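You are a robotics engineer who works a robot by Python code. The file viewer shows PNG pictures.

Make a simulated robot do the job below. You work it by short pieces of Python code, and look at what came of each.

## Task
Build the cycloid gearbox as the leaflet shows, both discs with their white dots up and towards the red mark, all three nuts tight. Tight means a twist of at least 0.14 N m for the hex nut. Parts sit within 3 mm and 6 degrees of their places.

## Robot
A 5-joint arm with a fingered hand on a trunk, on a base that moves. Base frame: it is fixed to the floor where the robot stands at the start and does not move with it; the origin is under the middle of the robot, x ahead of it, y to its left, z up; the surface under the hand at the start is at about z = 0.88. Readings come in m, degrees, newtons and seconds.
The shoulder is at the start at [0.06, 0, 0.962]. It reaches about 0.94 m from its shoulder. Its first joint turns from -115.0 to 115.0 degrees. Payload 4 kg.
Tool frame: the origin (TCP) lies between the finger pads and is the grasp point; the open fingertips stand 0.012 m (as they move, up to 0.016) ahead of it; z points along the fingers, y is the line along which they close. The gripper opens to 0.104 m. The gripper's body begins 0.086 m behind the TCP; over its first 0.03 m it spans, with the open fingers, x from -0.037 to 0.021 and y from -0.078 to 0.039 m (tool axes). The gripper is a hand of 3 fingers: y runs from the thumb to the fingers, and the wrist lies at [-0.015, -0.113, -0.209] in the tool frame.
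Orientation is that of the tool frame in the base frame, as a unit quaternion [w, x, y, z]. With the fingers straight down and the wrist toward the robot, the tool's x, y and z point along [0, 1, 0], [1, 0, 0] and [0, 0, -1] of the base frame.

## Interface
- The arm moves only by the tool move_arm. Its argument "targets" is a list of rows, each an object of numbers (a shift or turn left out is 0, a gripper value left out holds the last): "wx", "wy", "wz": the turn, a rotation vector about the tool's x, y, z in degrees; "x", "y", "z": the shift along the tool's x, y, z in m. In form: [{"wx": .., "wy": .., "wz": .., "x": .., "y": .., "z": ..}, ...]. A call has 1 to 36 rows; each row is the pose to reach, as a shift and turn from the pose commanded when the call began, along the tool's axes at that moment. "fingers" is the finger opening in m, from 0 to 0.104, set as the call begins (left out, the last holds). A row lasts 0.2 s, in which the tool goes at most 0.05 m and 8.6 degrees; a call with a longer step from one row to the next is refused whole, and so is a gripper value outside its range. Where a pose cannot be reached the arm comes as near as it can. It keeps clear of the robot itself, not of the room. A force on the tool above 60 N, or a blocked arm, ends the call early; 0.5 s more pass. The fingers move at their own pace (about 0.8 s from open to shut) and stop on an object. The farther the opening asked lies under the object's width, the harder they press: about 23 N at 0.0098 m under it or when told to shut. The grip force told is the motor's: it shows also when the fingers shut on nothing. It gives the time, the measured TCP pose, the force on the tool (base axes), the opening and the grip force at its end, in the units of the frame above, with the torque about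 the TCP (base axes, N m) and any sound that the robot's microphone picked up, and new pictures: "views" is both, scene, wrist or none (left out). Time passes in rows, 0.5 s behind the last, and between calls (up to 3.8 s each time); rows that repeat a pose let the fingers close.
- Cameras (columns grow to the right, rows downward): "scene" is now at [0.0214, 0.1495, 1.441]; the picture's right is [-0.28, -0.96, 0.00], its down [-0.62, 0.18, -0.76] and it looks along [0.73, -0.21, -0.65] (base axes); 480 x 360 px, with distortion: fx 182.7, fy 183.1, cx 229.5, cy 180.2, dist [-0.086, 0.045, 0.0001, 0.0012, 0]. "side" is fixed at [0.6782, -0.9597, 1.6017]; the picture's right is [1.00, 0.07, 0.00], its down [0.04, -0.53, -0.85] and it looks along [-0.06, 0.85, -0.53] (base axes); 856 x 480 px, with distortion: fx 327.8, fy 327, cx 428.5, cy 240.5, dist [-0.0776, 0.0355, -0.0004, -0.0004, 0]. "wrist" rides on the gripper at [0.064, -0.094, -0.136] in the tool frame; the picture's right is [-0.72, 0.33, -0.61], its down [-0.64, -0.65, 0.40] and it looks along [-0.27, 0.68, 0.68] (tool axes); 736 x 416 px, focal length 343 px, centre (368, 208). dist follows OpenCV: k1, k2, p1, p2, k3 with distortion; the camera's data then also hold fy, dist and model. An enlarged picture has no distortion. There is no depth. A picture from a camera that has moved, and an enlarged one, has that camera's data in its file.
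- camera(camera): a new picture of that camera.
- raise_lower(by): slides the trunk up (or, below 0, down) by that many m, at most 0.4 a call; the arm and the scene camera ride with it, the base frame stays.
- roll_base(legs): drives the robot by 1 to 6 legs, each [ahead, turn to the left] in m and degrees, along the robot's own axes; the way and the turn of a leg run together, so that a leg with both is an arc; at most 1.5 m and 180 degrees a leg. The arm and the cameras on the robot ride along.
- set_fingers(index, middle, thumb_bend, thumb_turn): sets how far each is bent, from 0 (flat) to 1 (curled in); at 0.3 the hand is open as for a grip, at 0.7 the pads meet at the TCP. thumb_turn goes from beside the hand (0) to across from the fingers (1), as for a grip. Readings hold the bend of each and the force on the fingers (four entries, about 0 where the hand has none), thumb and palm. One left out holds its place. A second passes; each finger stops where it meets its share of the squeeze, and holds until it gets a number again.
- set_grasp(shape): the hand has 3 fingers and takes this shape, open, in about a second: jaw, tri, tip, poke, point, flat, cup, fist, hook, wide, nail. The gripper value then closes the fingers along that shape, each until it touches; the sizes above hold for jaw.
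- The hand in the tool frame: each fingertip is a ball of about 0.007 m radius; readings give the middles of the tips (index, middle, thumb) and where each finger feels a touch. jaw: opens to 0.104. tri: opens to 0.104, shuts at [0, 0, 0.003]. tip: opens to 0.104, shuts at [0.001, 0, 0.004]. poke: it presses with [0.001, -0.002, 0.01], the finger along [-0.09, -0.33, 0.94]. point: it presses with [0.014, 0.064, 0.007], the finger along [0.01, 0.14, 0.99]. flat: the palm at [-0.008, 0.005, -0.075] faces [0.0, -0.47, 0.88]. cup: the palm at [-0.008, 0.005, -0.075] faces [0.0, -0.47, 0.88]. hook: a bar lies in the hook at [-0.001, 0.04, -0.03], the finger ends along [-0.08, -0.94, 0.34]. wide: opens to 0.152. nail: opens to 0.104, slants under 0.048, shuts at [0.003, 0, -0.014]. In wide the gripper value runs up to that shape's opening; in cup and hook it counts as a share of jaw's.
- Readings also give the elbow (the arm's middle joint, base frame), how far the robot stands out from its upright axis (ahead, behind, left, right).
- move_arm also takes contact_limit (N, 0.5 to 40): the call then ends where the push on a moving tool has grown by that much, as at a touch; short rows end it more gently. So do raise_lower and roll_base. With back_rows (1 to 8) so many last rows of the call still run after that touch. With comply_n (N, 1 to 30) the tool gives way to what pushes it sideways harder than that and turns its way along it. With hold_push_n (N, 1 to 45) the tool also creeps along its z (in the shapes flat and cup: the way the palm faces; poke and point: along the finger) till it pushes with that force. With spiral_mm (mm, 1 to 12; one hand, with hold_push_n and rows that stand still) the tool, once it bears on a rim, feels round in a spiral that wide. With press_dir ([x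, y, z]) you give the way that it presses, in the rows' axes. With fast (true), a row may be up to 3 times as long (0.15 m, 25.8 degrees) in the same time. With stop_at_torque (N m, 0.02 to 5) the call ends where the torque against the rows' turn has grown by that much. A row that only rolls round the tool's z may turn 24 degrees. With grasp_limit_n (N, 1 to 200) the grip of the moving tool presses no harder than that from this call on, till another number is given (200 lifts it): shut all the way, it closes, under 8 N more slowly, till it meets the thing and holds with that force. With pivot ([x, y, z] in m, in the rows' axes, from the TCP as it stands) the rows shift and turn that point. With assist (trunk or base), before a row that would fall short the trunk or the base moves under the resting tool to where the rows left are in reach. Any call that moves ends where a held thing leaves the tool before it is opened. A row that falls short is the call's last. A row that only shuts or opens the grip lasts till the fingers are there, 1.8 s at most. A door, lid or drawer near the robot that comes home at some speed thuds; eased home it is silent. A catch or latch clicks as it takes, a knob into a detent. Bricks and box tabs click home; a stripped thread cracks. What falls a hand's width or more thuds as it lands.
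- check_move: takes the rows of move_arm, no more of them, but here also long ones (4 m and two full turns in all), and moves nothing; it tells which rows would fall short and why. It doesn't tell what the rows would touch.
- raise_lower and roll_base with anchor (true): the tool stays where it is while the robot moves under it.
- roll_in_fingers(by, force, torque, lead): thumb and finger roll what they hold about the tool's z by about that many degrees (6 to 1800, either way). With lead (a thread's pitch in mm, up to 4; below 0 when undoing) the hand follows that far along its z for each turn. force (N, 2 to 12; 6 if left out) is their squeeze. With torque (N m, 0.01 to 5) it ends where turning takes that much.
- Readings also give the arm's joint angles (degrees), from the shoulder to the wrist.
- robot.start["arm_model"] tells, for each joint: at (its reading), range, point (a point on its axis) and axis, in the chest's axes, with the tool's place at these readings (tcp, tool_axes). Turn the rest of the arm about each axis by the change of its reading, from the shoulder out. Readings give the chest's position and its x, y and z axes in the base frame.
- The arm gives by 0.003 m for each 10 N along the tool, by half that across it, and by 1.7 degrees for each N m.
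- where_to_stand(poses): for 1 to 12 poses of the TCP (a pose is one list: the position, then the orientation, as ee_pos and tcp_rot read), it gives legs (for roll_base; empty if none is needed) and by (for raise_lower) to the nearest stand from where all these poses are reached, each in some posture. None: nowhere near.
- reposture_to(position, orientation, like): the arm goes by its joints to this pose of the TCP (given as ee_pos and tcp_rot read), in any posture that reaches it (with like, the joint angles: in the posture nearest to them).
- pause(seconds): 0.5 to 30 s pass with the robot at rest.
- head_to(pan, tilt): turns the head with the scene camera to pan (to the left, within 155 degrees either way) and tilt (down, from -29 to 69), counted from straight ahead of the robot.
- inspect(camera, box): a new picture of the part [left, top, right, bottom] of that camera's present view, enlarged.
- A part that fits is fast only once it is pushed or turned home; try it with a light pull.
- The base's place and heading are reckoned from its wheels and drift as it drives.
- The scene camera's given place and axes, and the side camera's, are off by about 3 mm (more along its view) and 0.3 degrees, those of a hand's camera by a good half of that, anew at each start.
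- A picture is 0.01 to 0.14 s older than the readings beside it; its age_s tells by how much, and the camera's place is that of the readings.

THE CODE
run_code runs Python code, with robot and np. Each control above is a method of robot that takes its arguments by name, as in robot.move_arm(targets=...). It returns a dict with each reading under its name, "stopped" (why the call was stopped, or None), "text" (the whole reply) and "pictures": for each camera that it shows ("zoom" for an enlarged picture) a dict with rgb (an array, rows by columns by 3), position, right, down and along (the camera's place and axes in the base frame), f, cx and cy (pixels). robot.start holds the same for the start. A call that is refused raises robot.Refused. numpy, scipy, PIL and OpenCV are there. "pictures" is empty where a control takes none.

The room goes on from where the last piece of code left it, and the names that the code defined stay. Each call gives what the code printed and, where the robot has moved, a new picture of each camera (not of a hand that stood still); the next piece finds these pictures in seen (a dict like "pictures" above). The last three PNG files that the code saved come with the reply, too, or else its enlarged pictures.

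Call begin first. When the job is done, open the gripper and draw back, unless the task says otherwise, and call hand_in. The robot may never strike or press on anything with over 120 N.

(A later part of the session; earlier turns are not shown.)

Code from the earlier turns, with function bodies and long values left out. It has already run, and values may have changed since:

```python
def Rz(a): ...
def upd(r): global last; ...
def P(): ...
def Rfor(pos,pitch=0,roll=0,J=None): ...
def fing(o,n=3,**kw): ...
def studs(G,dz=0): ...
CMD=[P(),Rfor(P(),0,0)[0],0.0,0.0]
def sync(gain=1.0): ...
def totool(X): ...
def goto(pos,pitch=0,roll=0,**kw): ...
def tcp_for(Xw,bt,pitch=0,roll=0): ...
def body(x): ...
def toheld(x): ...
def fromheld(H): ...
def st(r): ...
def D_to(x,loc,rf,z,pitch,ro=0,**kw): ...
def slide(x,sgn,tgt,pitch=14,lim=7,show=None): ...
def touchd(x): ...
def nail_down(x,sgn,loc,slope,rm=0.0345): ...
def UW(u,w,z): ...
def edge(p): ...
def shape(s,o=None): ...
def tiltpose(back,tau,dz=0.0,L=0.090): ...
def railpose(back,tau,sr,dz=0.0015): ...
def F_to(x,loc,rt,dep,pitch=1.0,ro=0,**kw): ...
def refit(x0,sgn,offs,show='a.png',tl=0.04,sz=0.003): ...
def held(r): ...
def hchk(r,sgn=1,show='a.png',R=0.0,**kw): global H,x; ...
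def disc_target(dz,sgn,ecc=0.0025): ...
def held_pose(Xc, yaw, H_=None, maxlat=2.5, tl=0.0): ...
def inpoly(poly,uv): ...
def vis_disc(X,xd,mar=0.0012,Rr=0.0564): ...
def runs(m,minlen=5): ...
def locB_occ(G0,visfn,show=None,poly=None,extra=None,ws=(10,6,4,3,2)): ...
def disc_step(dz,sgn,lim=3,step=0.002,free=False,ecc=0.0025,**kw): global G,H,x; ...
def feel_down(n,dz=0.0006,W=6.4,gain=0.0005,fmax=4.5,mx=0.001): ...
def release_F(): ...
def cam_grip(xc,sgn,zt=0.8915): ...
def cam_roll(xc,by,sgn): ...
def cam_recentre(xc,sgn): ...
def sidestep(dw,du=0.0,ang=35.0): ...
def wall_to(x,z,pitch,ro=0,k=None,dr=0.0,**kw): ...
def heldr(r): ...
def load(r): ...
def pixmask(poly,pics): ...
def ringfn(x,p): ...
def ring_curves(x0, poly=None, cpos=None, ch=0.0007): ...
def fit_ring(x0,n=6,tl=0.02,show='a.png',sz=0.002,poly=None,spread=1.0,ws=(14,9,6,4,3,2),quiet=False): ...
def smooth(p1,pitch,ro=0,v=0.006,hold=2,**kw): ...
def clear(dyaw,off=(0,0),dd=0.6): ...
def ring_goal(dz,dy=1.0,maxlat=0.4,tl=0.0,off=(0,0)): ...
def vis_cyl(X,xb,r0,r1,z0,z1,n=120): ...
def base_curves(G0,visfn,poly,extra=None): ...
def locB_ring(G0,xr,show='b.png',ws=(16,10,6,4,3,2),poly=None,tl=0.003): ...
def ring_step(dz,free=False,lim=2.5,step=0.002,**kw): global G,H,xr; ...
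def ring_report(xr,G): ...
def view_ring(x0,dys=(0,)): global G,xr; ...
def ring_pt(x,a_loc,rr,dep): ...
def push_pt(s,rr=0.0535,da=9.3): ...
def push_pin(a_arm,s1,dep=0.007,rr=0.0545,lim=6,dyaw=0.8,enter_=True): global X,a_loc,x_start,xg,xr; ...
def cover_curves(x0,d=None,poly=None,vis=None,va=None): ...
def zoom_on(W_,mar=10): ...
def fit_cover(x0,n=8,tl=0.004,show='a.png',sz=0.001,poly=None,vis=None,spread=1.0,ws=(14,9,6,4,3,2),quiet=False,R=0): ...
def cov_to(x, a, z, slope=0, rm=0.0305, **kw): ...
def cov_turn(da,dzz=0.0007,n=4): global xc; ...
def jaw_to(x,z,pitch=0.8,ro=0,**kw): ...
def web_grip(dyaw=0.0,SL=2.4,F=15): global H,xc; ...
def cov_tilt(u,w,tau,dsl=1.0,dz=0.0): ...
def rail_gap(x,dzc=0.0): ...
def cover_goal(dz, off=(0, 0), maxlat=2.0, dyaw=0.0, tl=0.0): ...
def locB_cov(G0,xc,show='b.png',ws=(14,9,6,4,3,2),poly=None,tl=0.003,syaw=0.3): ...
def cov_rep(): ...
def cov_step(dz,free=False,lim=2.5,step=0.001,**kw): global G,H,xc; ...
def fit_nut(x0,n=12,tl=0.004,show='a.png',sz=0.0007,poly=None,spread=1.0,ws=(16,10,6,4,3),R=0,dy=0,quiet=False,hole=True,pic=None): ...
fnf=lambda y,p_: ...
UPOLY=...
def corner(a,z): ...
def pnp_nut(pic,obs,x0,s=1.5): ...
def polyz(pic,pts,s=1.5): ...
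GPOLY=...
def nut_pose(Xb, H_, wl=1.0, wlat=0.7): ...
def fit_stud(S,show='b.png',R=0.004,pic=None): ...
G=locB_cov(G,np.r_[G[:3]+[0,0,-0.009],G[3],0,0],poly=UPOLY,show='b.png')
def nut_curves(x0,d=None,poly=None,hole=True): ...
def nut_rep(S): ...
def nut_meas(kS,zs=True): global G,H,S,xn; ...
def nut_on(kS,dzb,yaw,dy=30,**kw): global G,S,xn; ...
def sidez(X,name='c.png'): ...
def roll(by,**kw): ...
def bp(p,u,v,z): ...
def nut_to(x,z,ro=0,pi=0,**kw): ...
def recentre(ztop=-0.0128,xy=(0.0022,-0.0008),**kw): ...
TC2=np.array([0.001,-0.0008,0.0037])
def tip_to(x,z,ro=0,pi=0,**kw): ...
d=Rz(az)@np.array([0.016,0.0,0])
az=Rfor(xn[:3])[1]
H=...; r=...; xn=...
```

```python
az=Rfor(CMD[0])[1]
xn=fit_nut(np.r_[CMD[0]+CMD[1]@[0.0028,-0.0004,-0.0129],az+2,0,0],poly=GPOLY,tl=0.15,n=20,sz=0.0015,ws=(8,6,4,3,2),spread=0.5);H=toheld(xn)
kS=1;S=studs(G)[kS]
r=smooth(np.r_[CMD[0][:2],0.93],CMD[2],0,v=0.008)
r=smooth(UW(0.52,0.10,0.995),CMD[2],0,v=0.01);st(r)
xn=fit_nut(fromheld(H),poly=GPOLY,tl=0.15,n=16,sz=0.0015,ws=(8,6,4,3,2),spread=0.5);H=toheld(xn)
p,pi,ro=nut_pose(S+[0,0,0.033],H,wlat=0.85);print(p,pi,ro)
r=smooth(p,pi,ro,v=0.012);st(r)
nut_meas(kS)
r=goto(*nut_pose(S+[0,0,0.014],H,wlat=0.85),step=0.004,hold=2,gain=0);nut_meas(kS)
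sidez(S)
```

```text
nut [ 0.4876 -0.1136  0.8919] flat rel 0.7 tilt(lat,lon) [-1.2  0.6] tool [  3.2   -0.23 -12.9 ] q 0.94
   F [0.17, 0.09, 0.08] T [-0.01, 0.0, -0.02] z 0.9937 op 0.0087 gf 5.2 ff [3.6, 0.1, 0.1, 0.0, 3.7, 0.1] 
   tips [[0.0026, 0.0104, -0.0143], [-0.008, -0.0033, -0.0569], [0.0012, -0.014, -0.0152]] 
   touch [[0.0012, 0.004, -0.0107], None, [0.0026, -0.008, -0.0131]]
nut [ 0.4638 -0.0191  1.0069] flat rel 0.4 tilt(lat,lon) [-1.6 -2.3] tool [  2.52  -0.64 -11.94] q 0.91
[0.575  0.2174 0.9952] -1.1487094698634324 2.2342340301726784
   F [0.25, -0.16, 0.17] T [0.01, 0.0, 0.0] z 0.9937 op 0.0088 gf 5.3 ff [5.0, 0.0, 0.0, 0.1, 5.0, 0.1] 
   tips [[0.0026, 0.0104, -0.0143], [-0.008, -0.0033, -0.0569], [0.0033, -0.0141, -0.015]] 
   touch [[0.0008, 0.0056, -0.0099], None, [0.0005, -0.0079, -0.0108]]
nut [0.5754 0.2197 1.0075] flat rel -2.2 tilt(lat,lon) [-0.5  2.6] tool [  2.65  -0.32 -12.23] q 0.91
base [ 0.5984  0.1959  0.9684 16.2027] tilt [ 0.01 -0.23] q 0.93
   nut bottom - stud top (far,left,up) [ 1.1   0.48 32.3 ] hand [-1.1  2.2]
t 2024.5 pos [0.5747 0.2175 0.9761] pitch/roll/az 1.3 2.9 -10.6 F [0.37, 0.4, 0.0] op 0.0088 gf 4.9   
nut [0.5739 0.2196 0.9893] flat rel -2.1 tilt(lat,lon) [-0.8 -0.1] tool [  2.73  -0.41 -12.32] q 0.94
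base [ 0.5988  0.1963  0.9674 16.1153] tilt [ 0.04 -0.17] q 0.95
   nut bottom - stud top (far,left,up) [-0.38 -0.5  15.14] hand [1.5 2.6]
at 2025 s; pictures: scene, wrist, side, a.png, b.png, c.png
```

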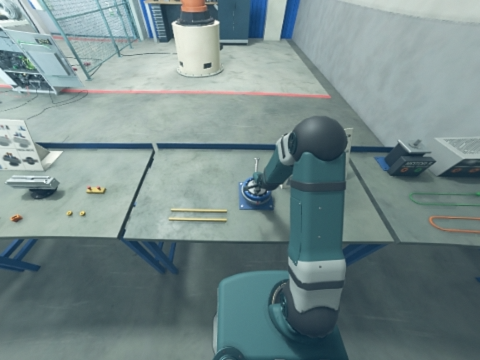

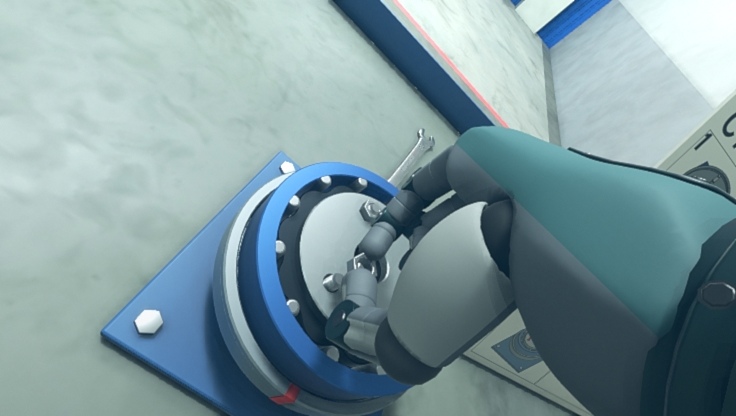

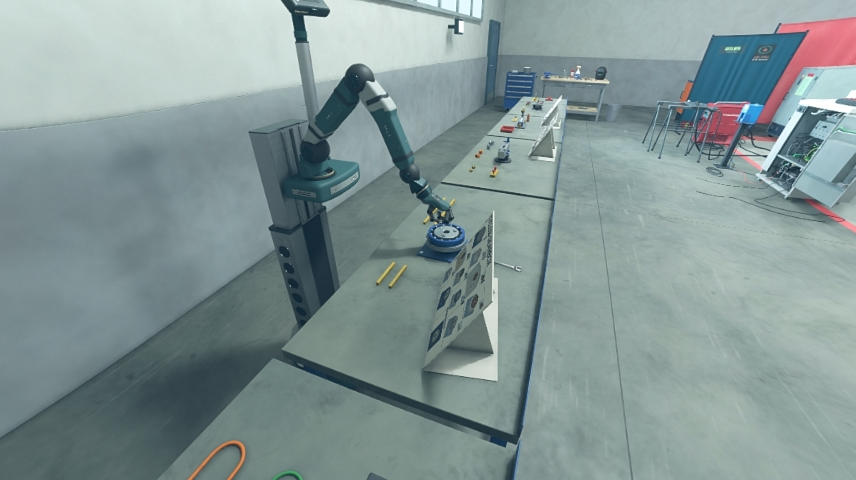

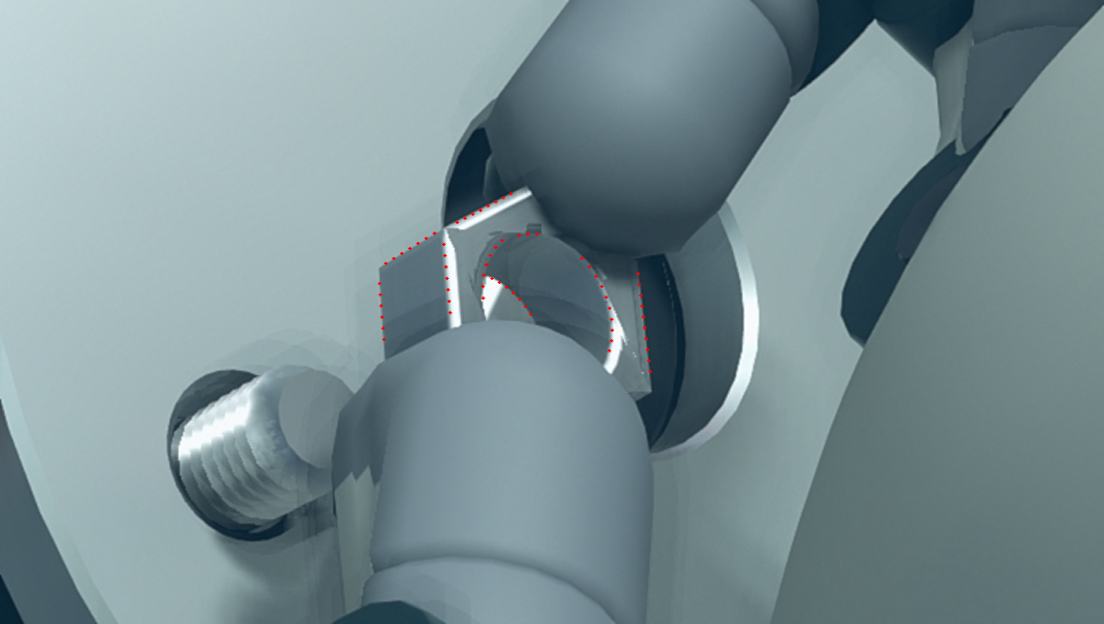

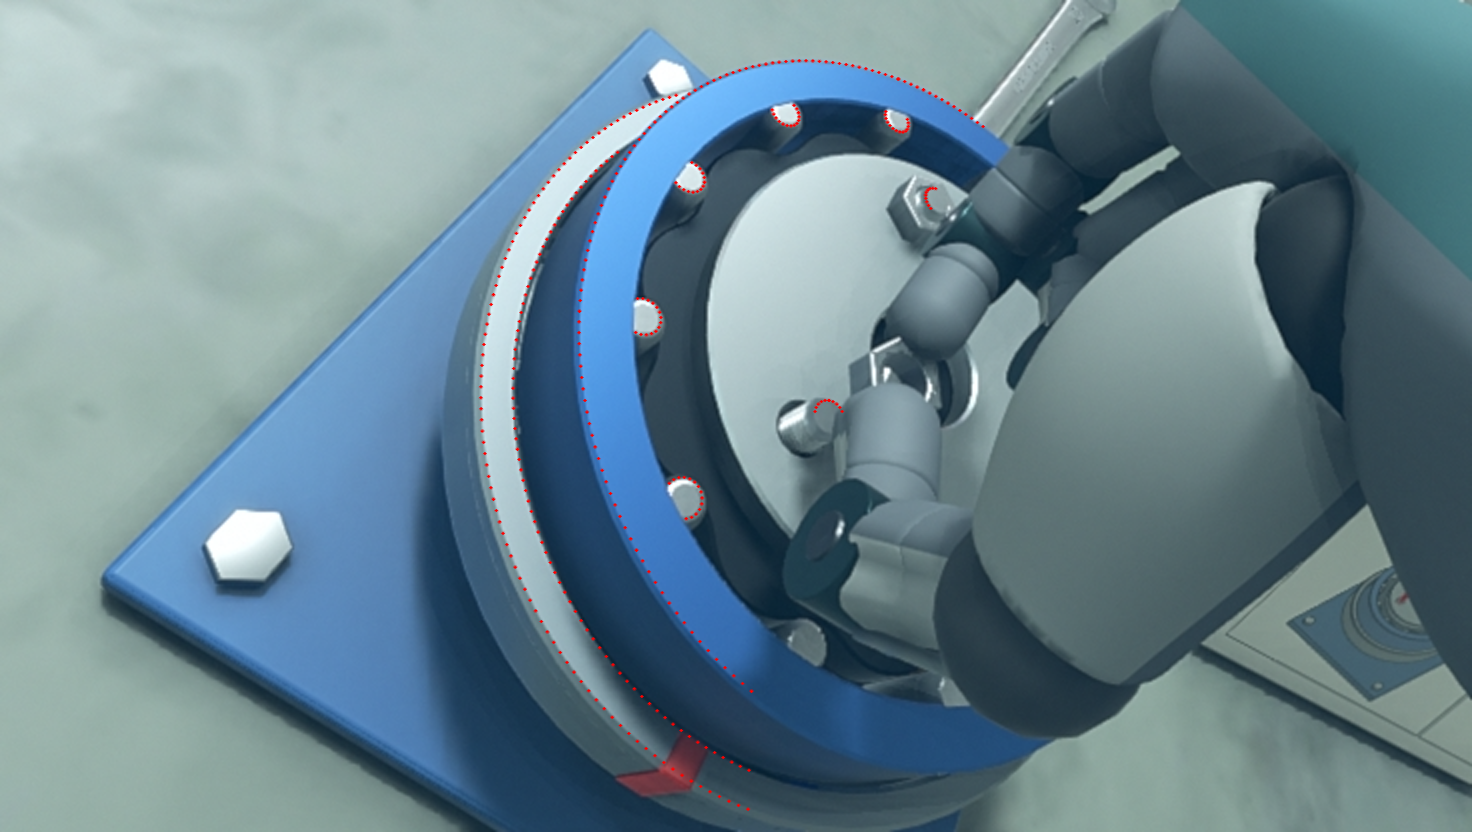

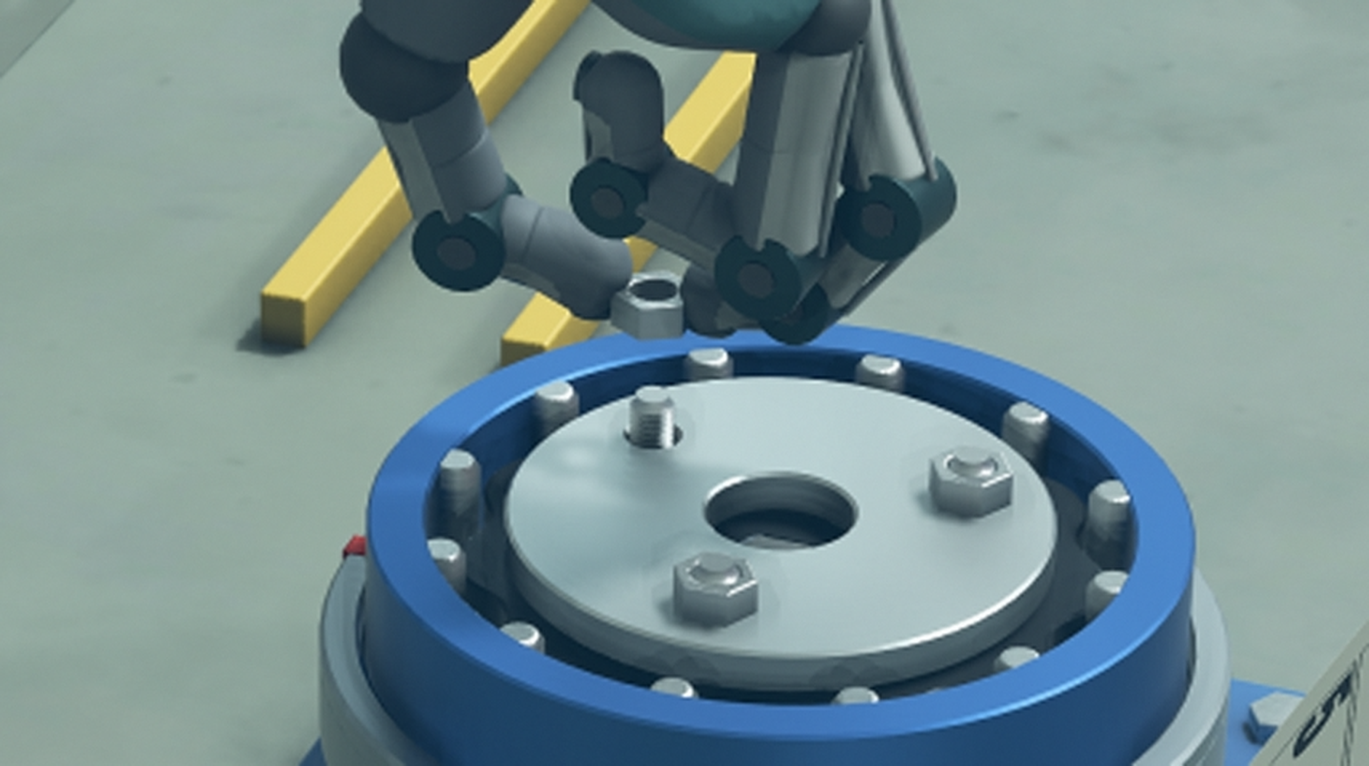

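```python
def nerr():
    R_,t_=body(xn);return R_@[0,0,-0.0068]+t_-S
bias=Rz(Rfor(S)[1])@np.array([-0.0004,0.0001,0])
for dz in (0.005,0.002):
    e=nerr()-bias
    r=goto(CMD[0]+[-0.7*e[0],-0.7*e[1],dz-e[2]],CMD[2],CMD[3],step=0.0015,hold=2,gain=0,contact_limit=1.5);nut_meas(kS)
e=nerr()-bias;e[2]=0
if np.linalg.norm(e)<0.001:
    r=goto(CMD[0]-0.5*e+[0,0,-0.0065],CMD[2],CMD[3],step=0.0006,gain=0,contact_limit=1.5);st(r);nut_meas(kS)
sidez(S)
```

```text
t 2026.5 pos [0.5752 0.2189 0.9653] pitch/roll/az 1.3 2.9 -10.5 F [0.66, -0.37, 0.34] op 0.0088 gf 5.2   
nut [0.5739 0.22   0.9792] flat rel -2.0 tilt(lat,lon) [-0.6 -0.1] tool [  2.72  -0.46 -12.32] q 0.89
base [ 0.5983  0.1955  0.968  16.0909] tilt [ 0.   -0.18] q 0.93
   nut bottom - stud top (far,left,up) [-0.1   0.82  4.36] hand [1.5 2.6]
t 2027.5 pos [0.5759 0.2168 0.9632] pitch/roll/az 1.3 2.8 -10.7 F [0.34, -0.1, 0.22] op 0.0088 gf 5.0   
nut [0.5736 0.2196 0.9769] flat rel -1.8 tilt(lat,lon) [-0.6 -0.2] tool [  2.75  -0.5  -12.38] q 0.88
base [ 0.5985  0.1964  0.9676 16.0619] tilt [ 0.03 -0.19] q 0.94
   nut bottom - stud top (far,left,up) [-0.34 -0.56  2.43] hand [1.5 2.6]
t 2030.1 pos [0.575  0.2193 0.9575] pitch/roll/az 1.4 3.0 -10.4 F [-0.4, -0.7, 0.7] op 0.0088 gf 4.8 STOP: stopped in row 10: the force on the tool changed by as much as was asked; the commanded pose now lies on the row's line, as far along as the tool got 
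   F [-0.4, -0.7, 0.7] T [0.0, -0.01, -0.04] z 0.9575 op 0.0088 gf 4.8 ff [4.9, 0.1, 0.1, 0.1, 5.3, 0.0] 
   tips [[0.0026, 0.0104, -0.0143], [-0.008, -0.0033, -0.0569], [0.0033, -0.0141, -0.015]] 
   touch [[0.0007, 0.0052, -0.0094], None, [0.0006, -0.0077, -0.0101]]
nut [0.5736 0.2196 0.97  ] flat rel -1.8 tilt(lat,lon) [-0.2 -0. ] tool [  2.45  -0.43 -12.05] q 0.89
base [ 0.5983  0.1955  0.9664 16.0821] tilt [-0.01 -0.16] q 0.92
   nut bottom - stud top (far,left,up) [-0.34  0.4  -3.18] hand [1.5 2.6]
at 2030 s; pictures: scene, wrist, side, a.png, b.png, c.png
```

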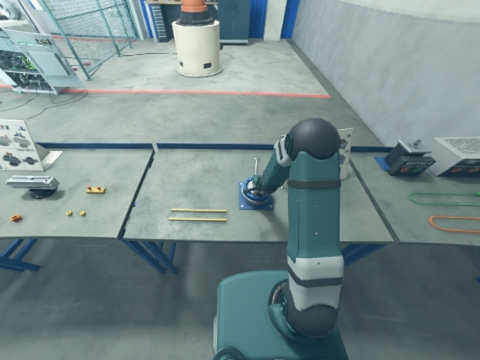

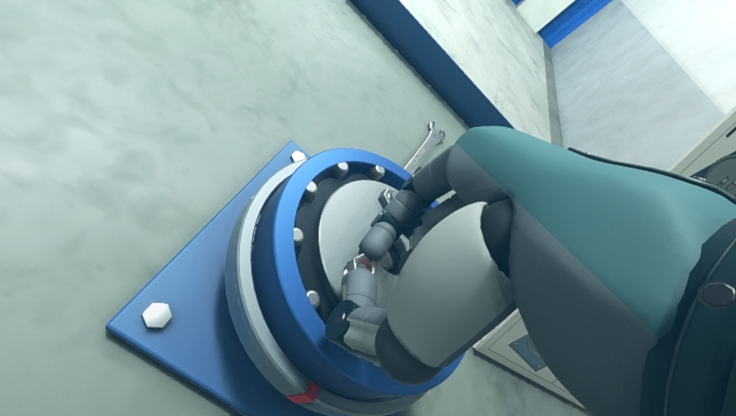

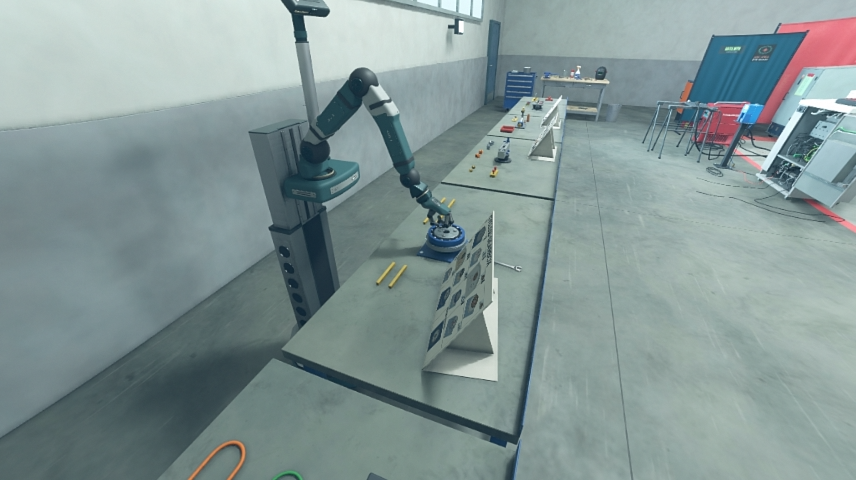

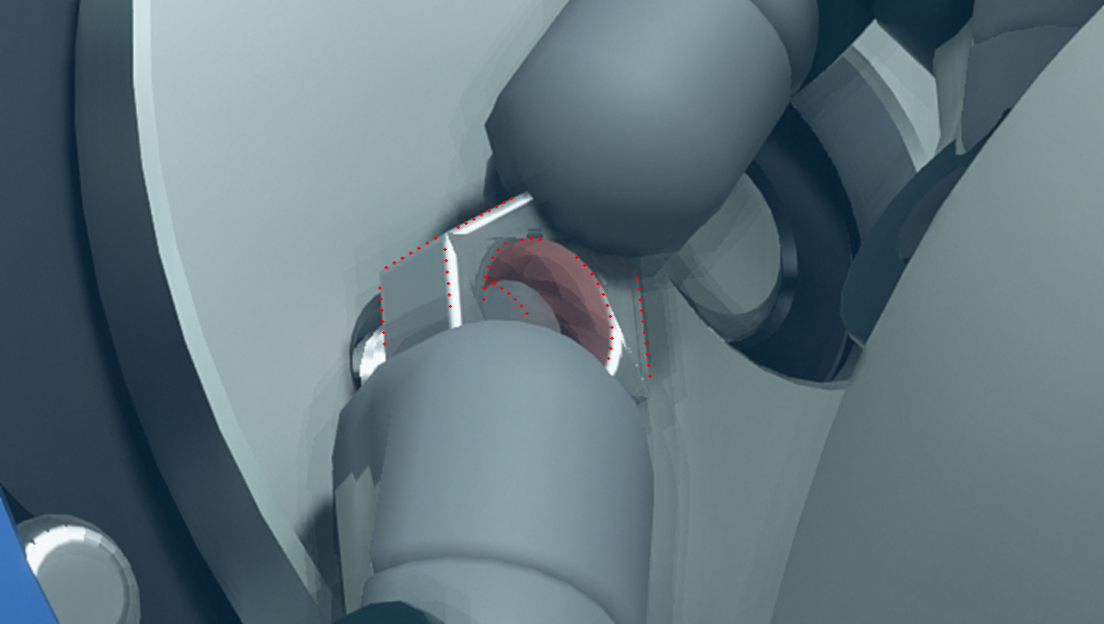

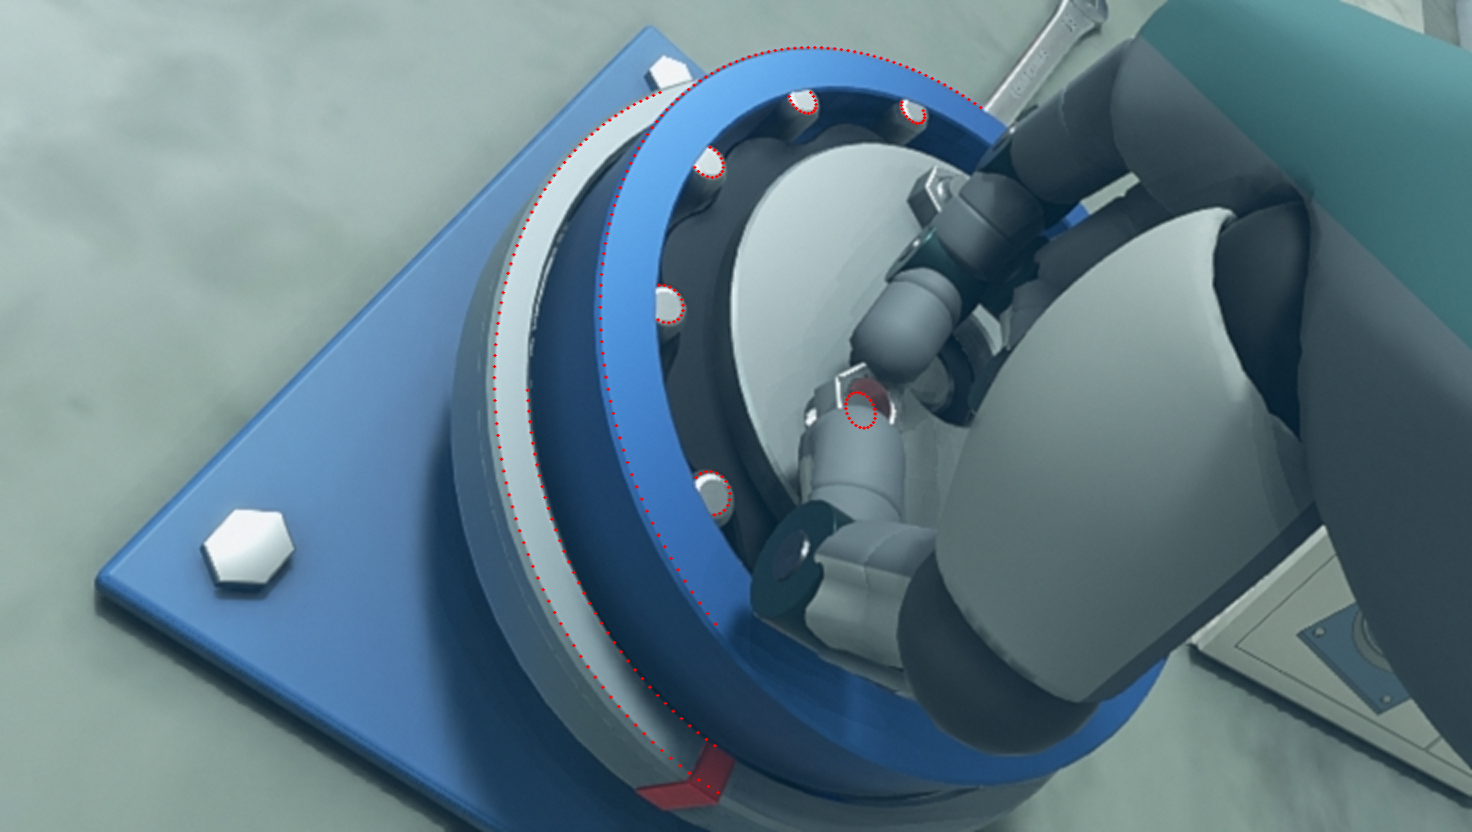

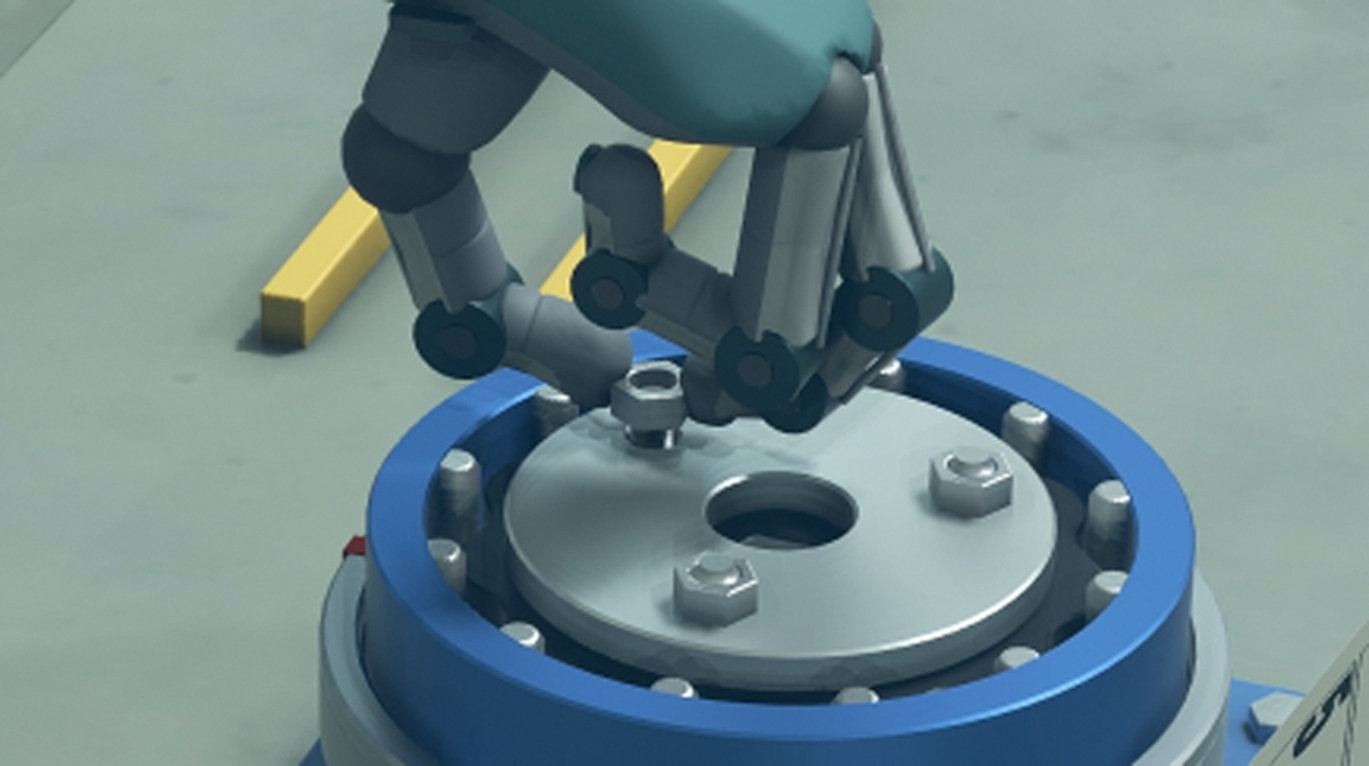

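```python
fing(0.021,5,grasp_limit_n=200)
nut_on(kS,-0.003,xn[3],dy=10,tl=0.03)
recentre();nut_on(kS,-0.003,xn[3],dy=0,tl=0.02)
r=roll(360,force=6)
nut_on(kS,-0.005,xn[3],dy=30,sz=0.001)
if -0.0062<nerr()[2]<-0.0038:
    r=roll(360,force=6)
    nut_on(kS,-0.0068,xn[3],dy=30,sz=0.001)
sidez(S)
```

```text
base [ 0.5982  0.1955  0.9665 16.0156] tilt [-0.01 -0.18] q 0.95
nut [0.5732 0.2196 0.9703] flat rel -2.8 tilt(lat,lon) [-0.1 -0.7] tool [  2.36  -0.8  -12.32] q 0.94
   nut bottom - stud top (far,left,up) [-0.49  0.43 -3.06] hand [1.5 2.6]
t 2033.1 pos [0.5762 0.2182 0.9581] pitch/roll/az -0.2 0.6 -10.3 F [-0.04, -0.41, -0.4] op 0.0209 gf 0.0   
base [ 0.5984  0.1959  0.9664 16.2205] tilt [-0.05 -0.2 ] q 0.94
nut [0.5734 0.2199 0.9701] flat rel -2.7 tilt(lat,lon) [-0.2 -0.7] tool [  3.01  -1.23 -12.64] q 1.00
   nut bottom - stud top (far,left,up) [-0.54  0.33 -3.03] hand [0. 0.]
ROLL None | fingers rolled: 365.0 ; strokes: 11 | pos [0.5751, 0.2186, 0.9567] F [-0.5, -0.53, 0.99] T [0.01, 0.0, 0.0] op 0.0147 tips [0.0082, 0.0139, -0.0128] [-0.0021, -0.0145, -0.0144] touch None []
base [ 0.599   0.198   0.9664 15.9916] tilt [ 0.1  -0.04] q 0.96
nut [0.5741 0.2222 0.9683] flat rel -19.4 tilt(lat,lon) [ 0. -0.] tool [  3.39  -1.68 -11.56] q 0.89
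   nut bottom - stud top (far,left,up) [-0.53  0.46 -4.92] hand [-0.2  0.6]
ROLL None | fingers rolled: 362.0 ; strokes: 12 | pos [0.575, 0.2165, 0.9548] F [-1.66, -0.32, 1.1] T [0.01, 0.03, 0.01] op 0.0155 tips [0.0089, 0.0146, -0.0134] [-0.0025, -0.0159, -0.0152] touch None []
base [ 0.5989  0.196   0.9651 16.0255] tilt [ 0.07 -0.01] q 0.94
nut [0.5742 0.2201 0.965 ] flat rel -19.4 tilt(lat,lon) [-0.1  0. ] tool [  3.38  -1.52 -10.14] q 0.87
   nut bottom - stud top (far,left,up) [-0.3   0.39 -6.99] hand [-0.2  0.4]
at 2085 s; pictures: scene, wrist, side, b.png, a.png, c.png
```

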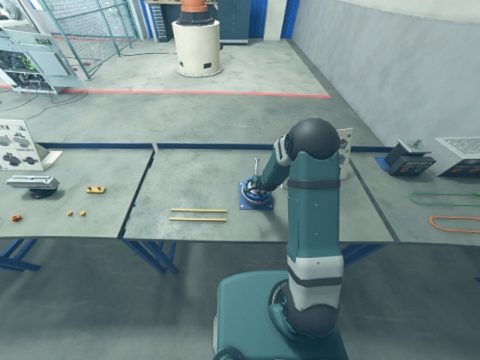

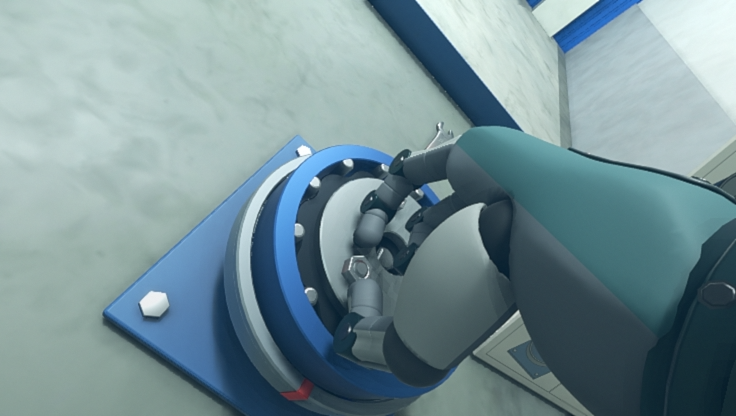

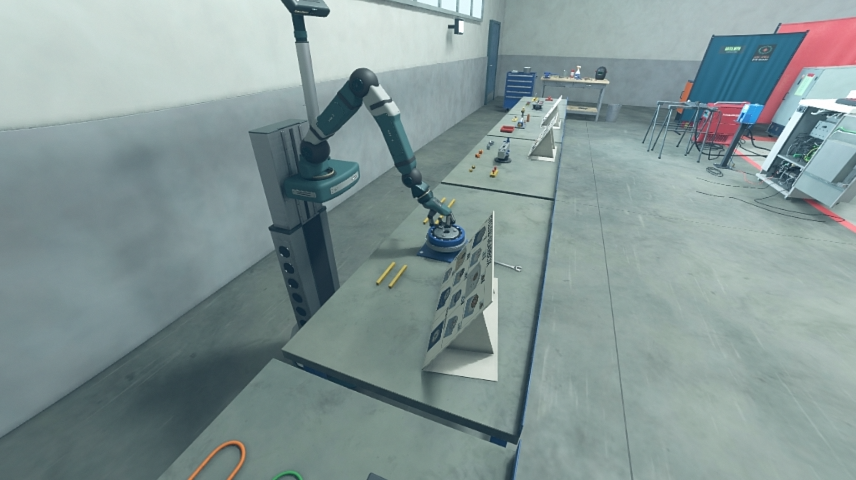

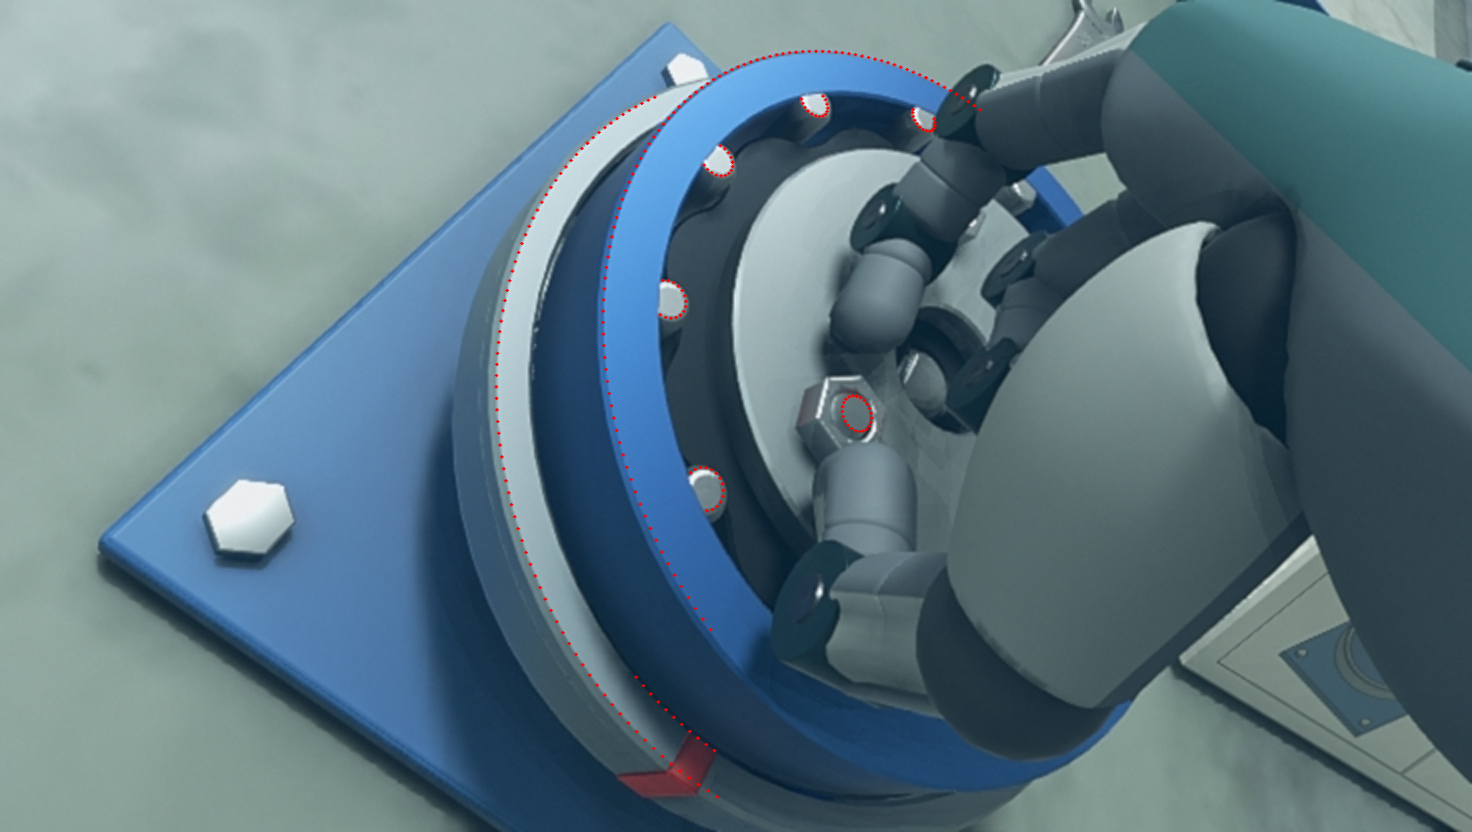

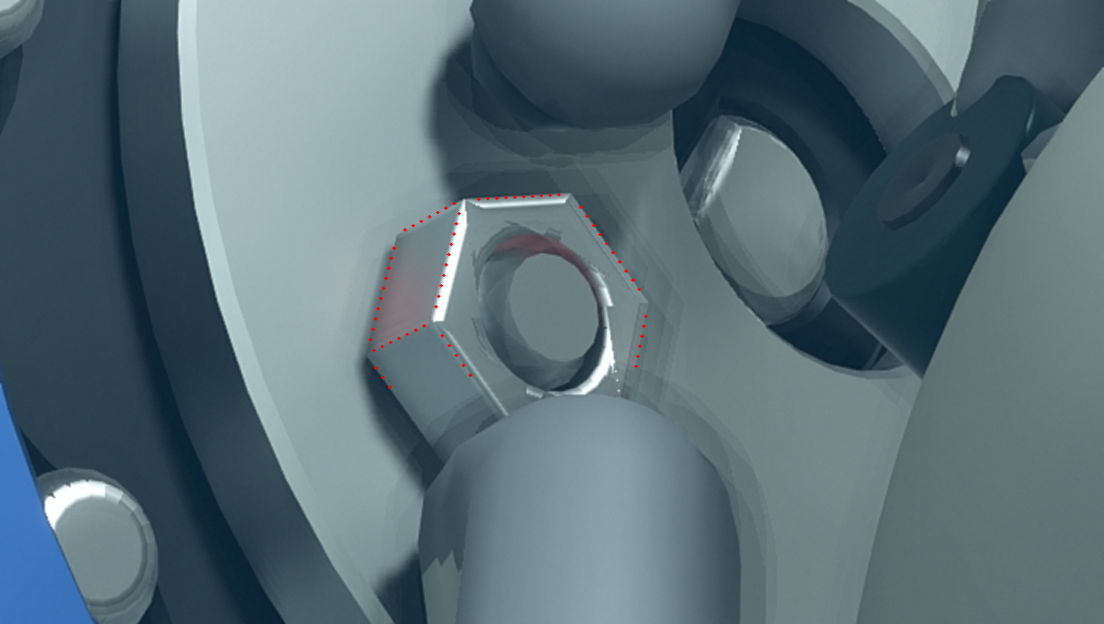

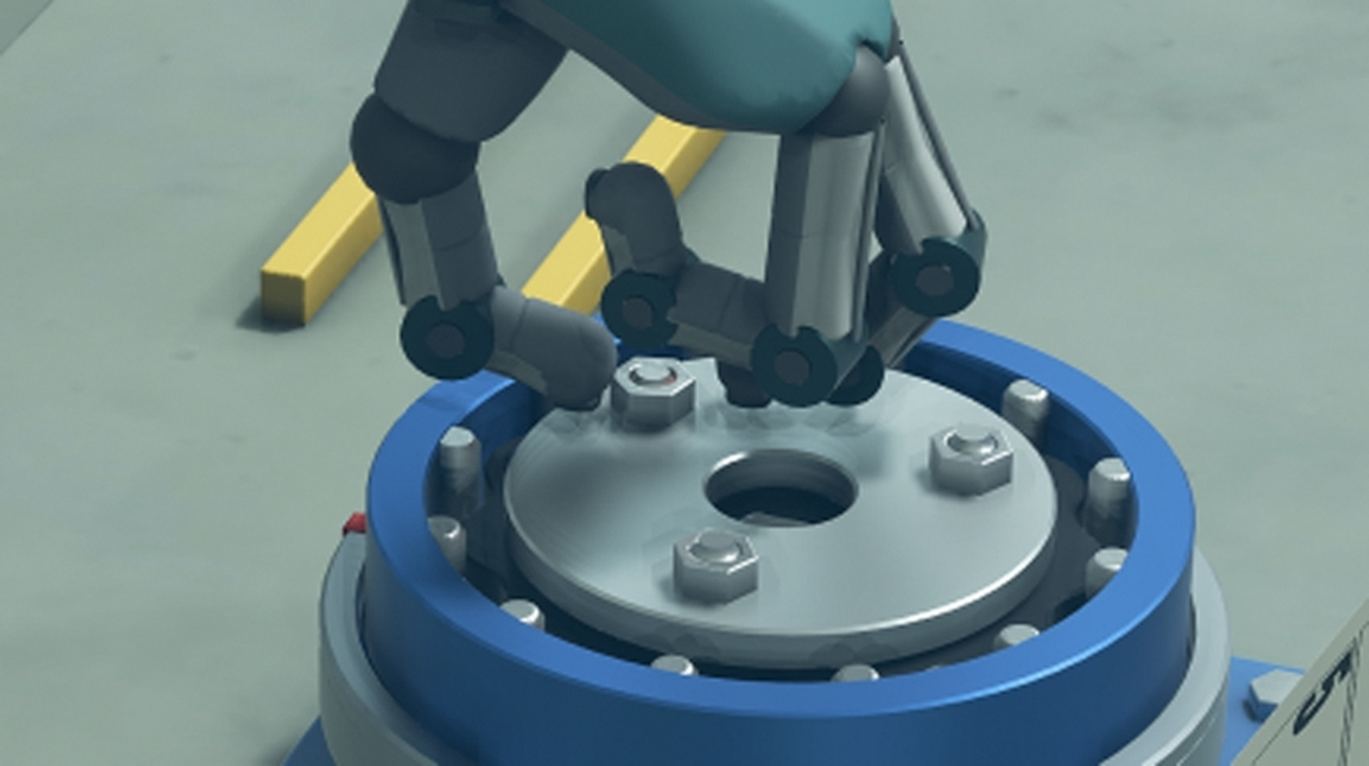

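```python
fing(0.021,4,grasp_limit_n=200);sync()
r=recentre(-0.0125)
r=roll(300,force=6)
nut_on(kS,-0.0082,xn[3],dy=30,sz=0.001)
for k in range(2):
    fing(0.021,4,grasp_limit_n=200);sync()
    r=recentre(-0.0122)
    r=roll(25,force=6)
    nut_on(kS,-0.0082,xn[3],dy=30,sz=0.001)
sidez(S)
```

```text
t 2086.9 pos [0.5749 0.2188 0.9537] pitch/roll/az -0.2 0.1 -10.3 F [0.34, -0.24, -0.01] op 0.0199 gf 0.1   
ROLL None | fingers rolled: 297.0 ; strokes: 10 | pos [0.5752, 0.2186, 0.956] F [0.87, -0.35, 1.04] T [0.0, 0.01, 0.02] op 0.0157 tips [0.0084, 0.0145, -0.0133] [-0.0022, -0.0154, -0.0153] touch None []
base [ 0.6008  0.197   0.9664 16.043 ] tilt [ 0.09 -0.03] q 0.95
nut [0.576  0.221  0.9651] flat rel -16.3 tilt(lat,lon) [-0.  0.] tool [ 2.48  0.33 -9.13] q 0.96
   nut bottom - stud top (far,left,up) [-0.35  0.34 -8.03] hand [-0.2 -0. ]
t 2112.3 pos [0.5773 0.2181 0.9523] pitch/roll/az -0.2 0.1 -10.3 F [0.19, -0.07, 0.31] op 0.0207 gf 0.0   
ROLL None | fingers rolled: 24.0 ; strokes: 4 | pos [0.5763, 0.2193, 0.9541] F [-1.66, -0.23, 1.09] T [-0.02, -0.01, -0.02] op 0.0161 tips [0.0073, 0.015, -0.0134] [-0.0013, -0.0162, -0.0156] touch None []
base [ 0.5998  0.1978  0.9656 15.9464] tilt [ 0.14 -0.03] q 0.97
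nut [0.5749 0.222  0.9645] flat rel -24.7 tilt(lat,lon) [-0. -0.] tool [  2.41  -1.88 -10.4 ] q 0.85
   nut bottom - stud top (far,left,up) [-0.5   0.49 -7.87] hand [-0.2  0.2]
t 2125.4 pos [0.5748 0.2179 0.9536] pitch/roll/az 0.4 0.1 -10.4 F [-0.02, 0.31, 0.1] op 0.0201 gf 0.1   
ROLL None | fingers rolled: 23.0 ; strokes: 4 | pos [0.5762, 0.2179, 0.9558] F [-0.28, -0.13, 0.77] T [0.0, -0.02, -0.01] op 0.0167 tips [0.008, 0.0157, -0.0131] [-0.0019, -0.0155, -0.0146] touch None []
base [ 0.6002  0.1962  0.9673 15.9812] tilt [ 0.11 -0.05] q 0.94
nut [0.5754 0.2204 0.9661] flat rel -25.4 tilt(lat,lon) [-0. -0.] tool [  2.35  -1.19 -10.33] q 0.86
   nut bottom - stud top (far,left,up) [-0.48  0.51 -7.95] hand [0.4 0.1]
at 2137 s; pictures: scene, wrist, side, b.png, a.png, c.png
```

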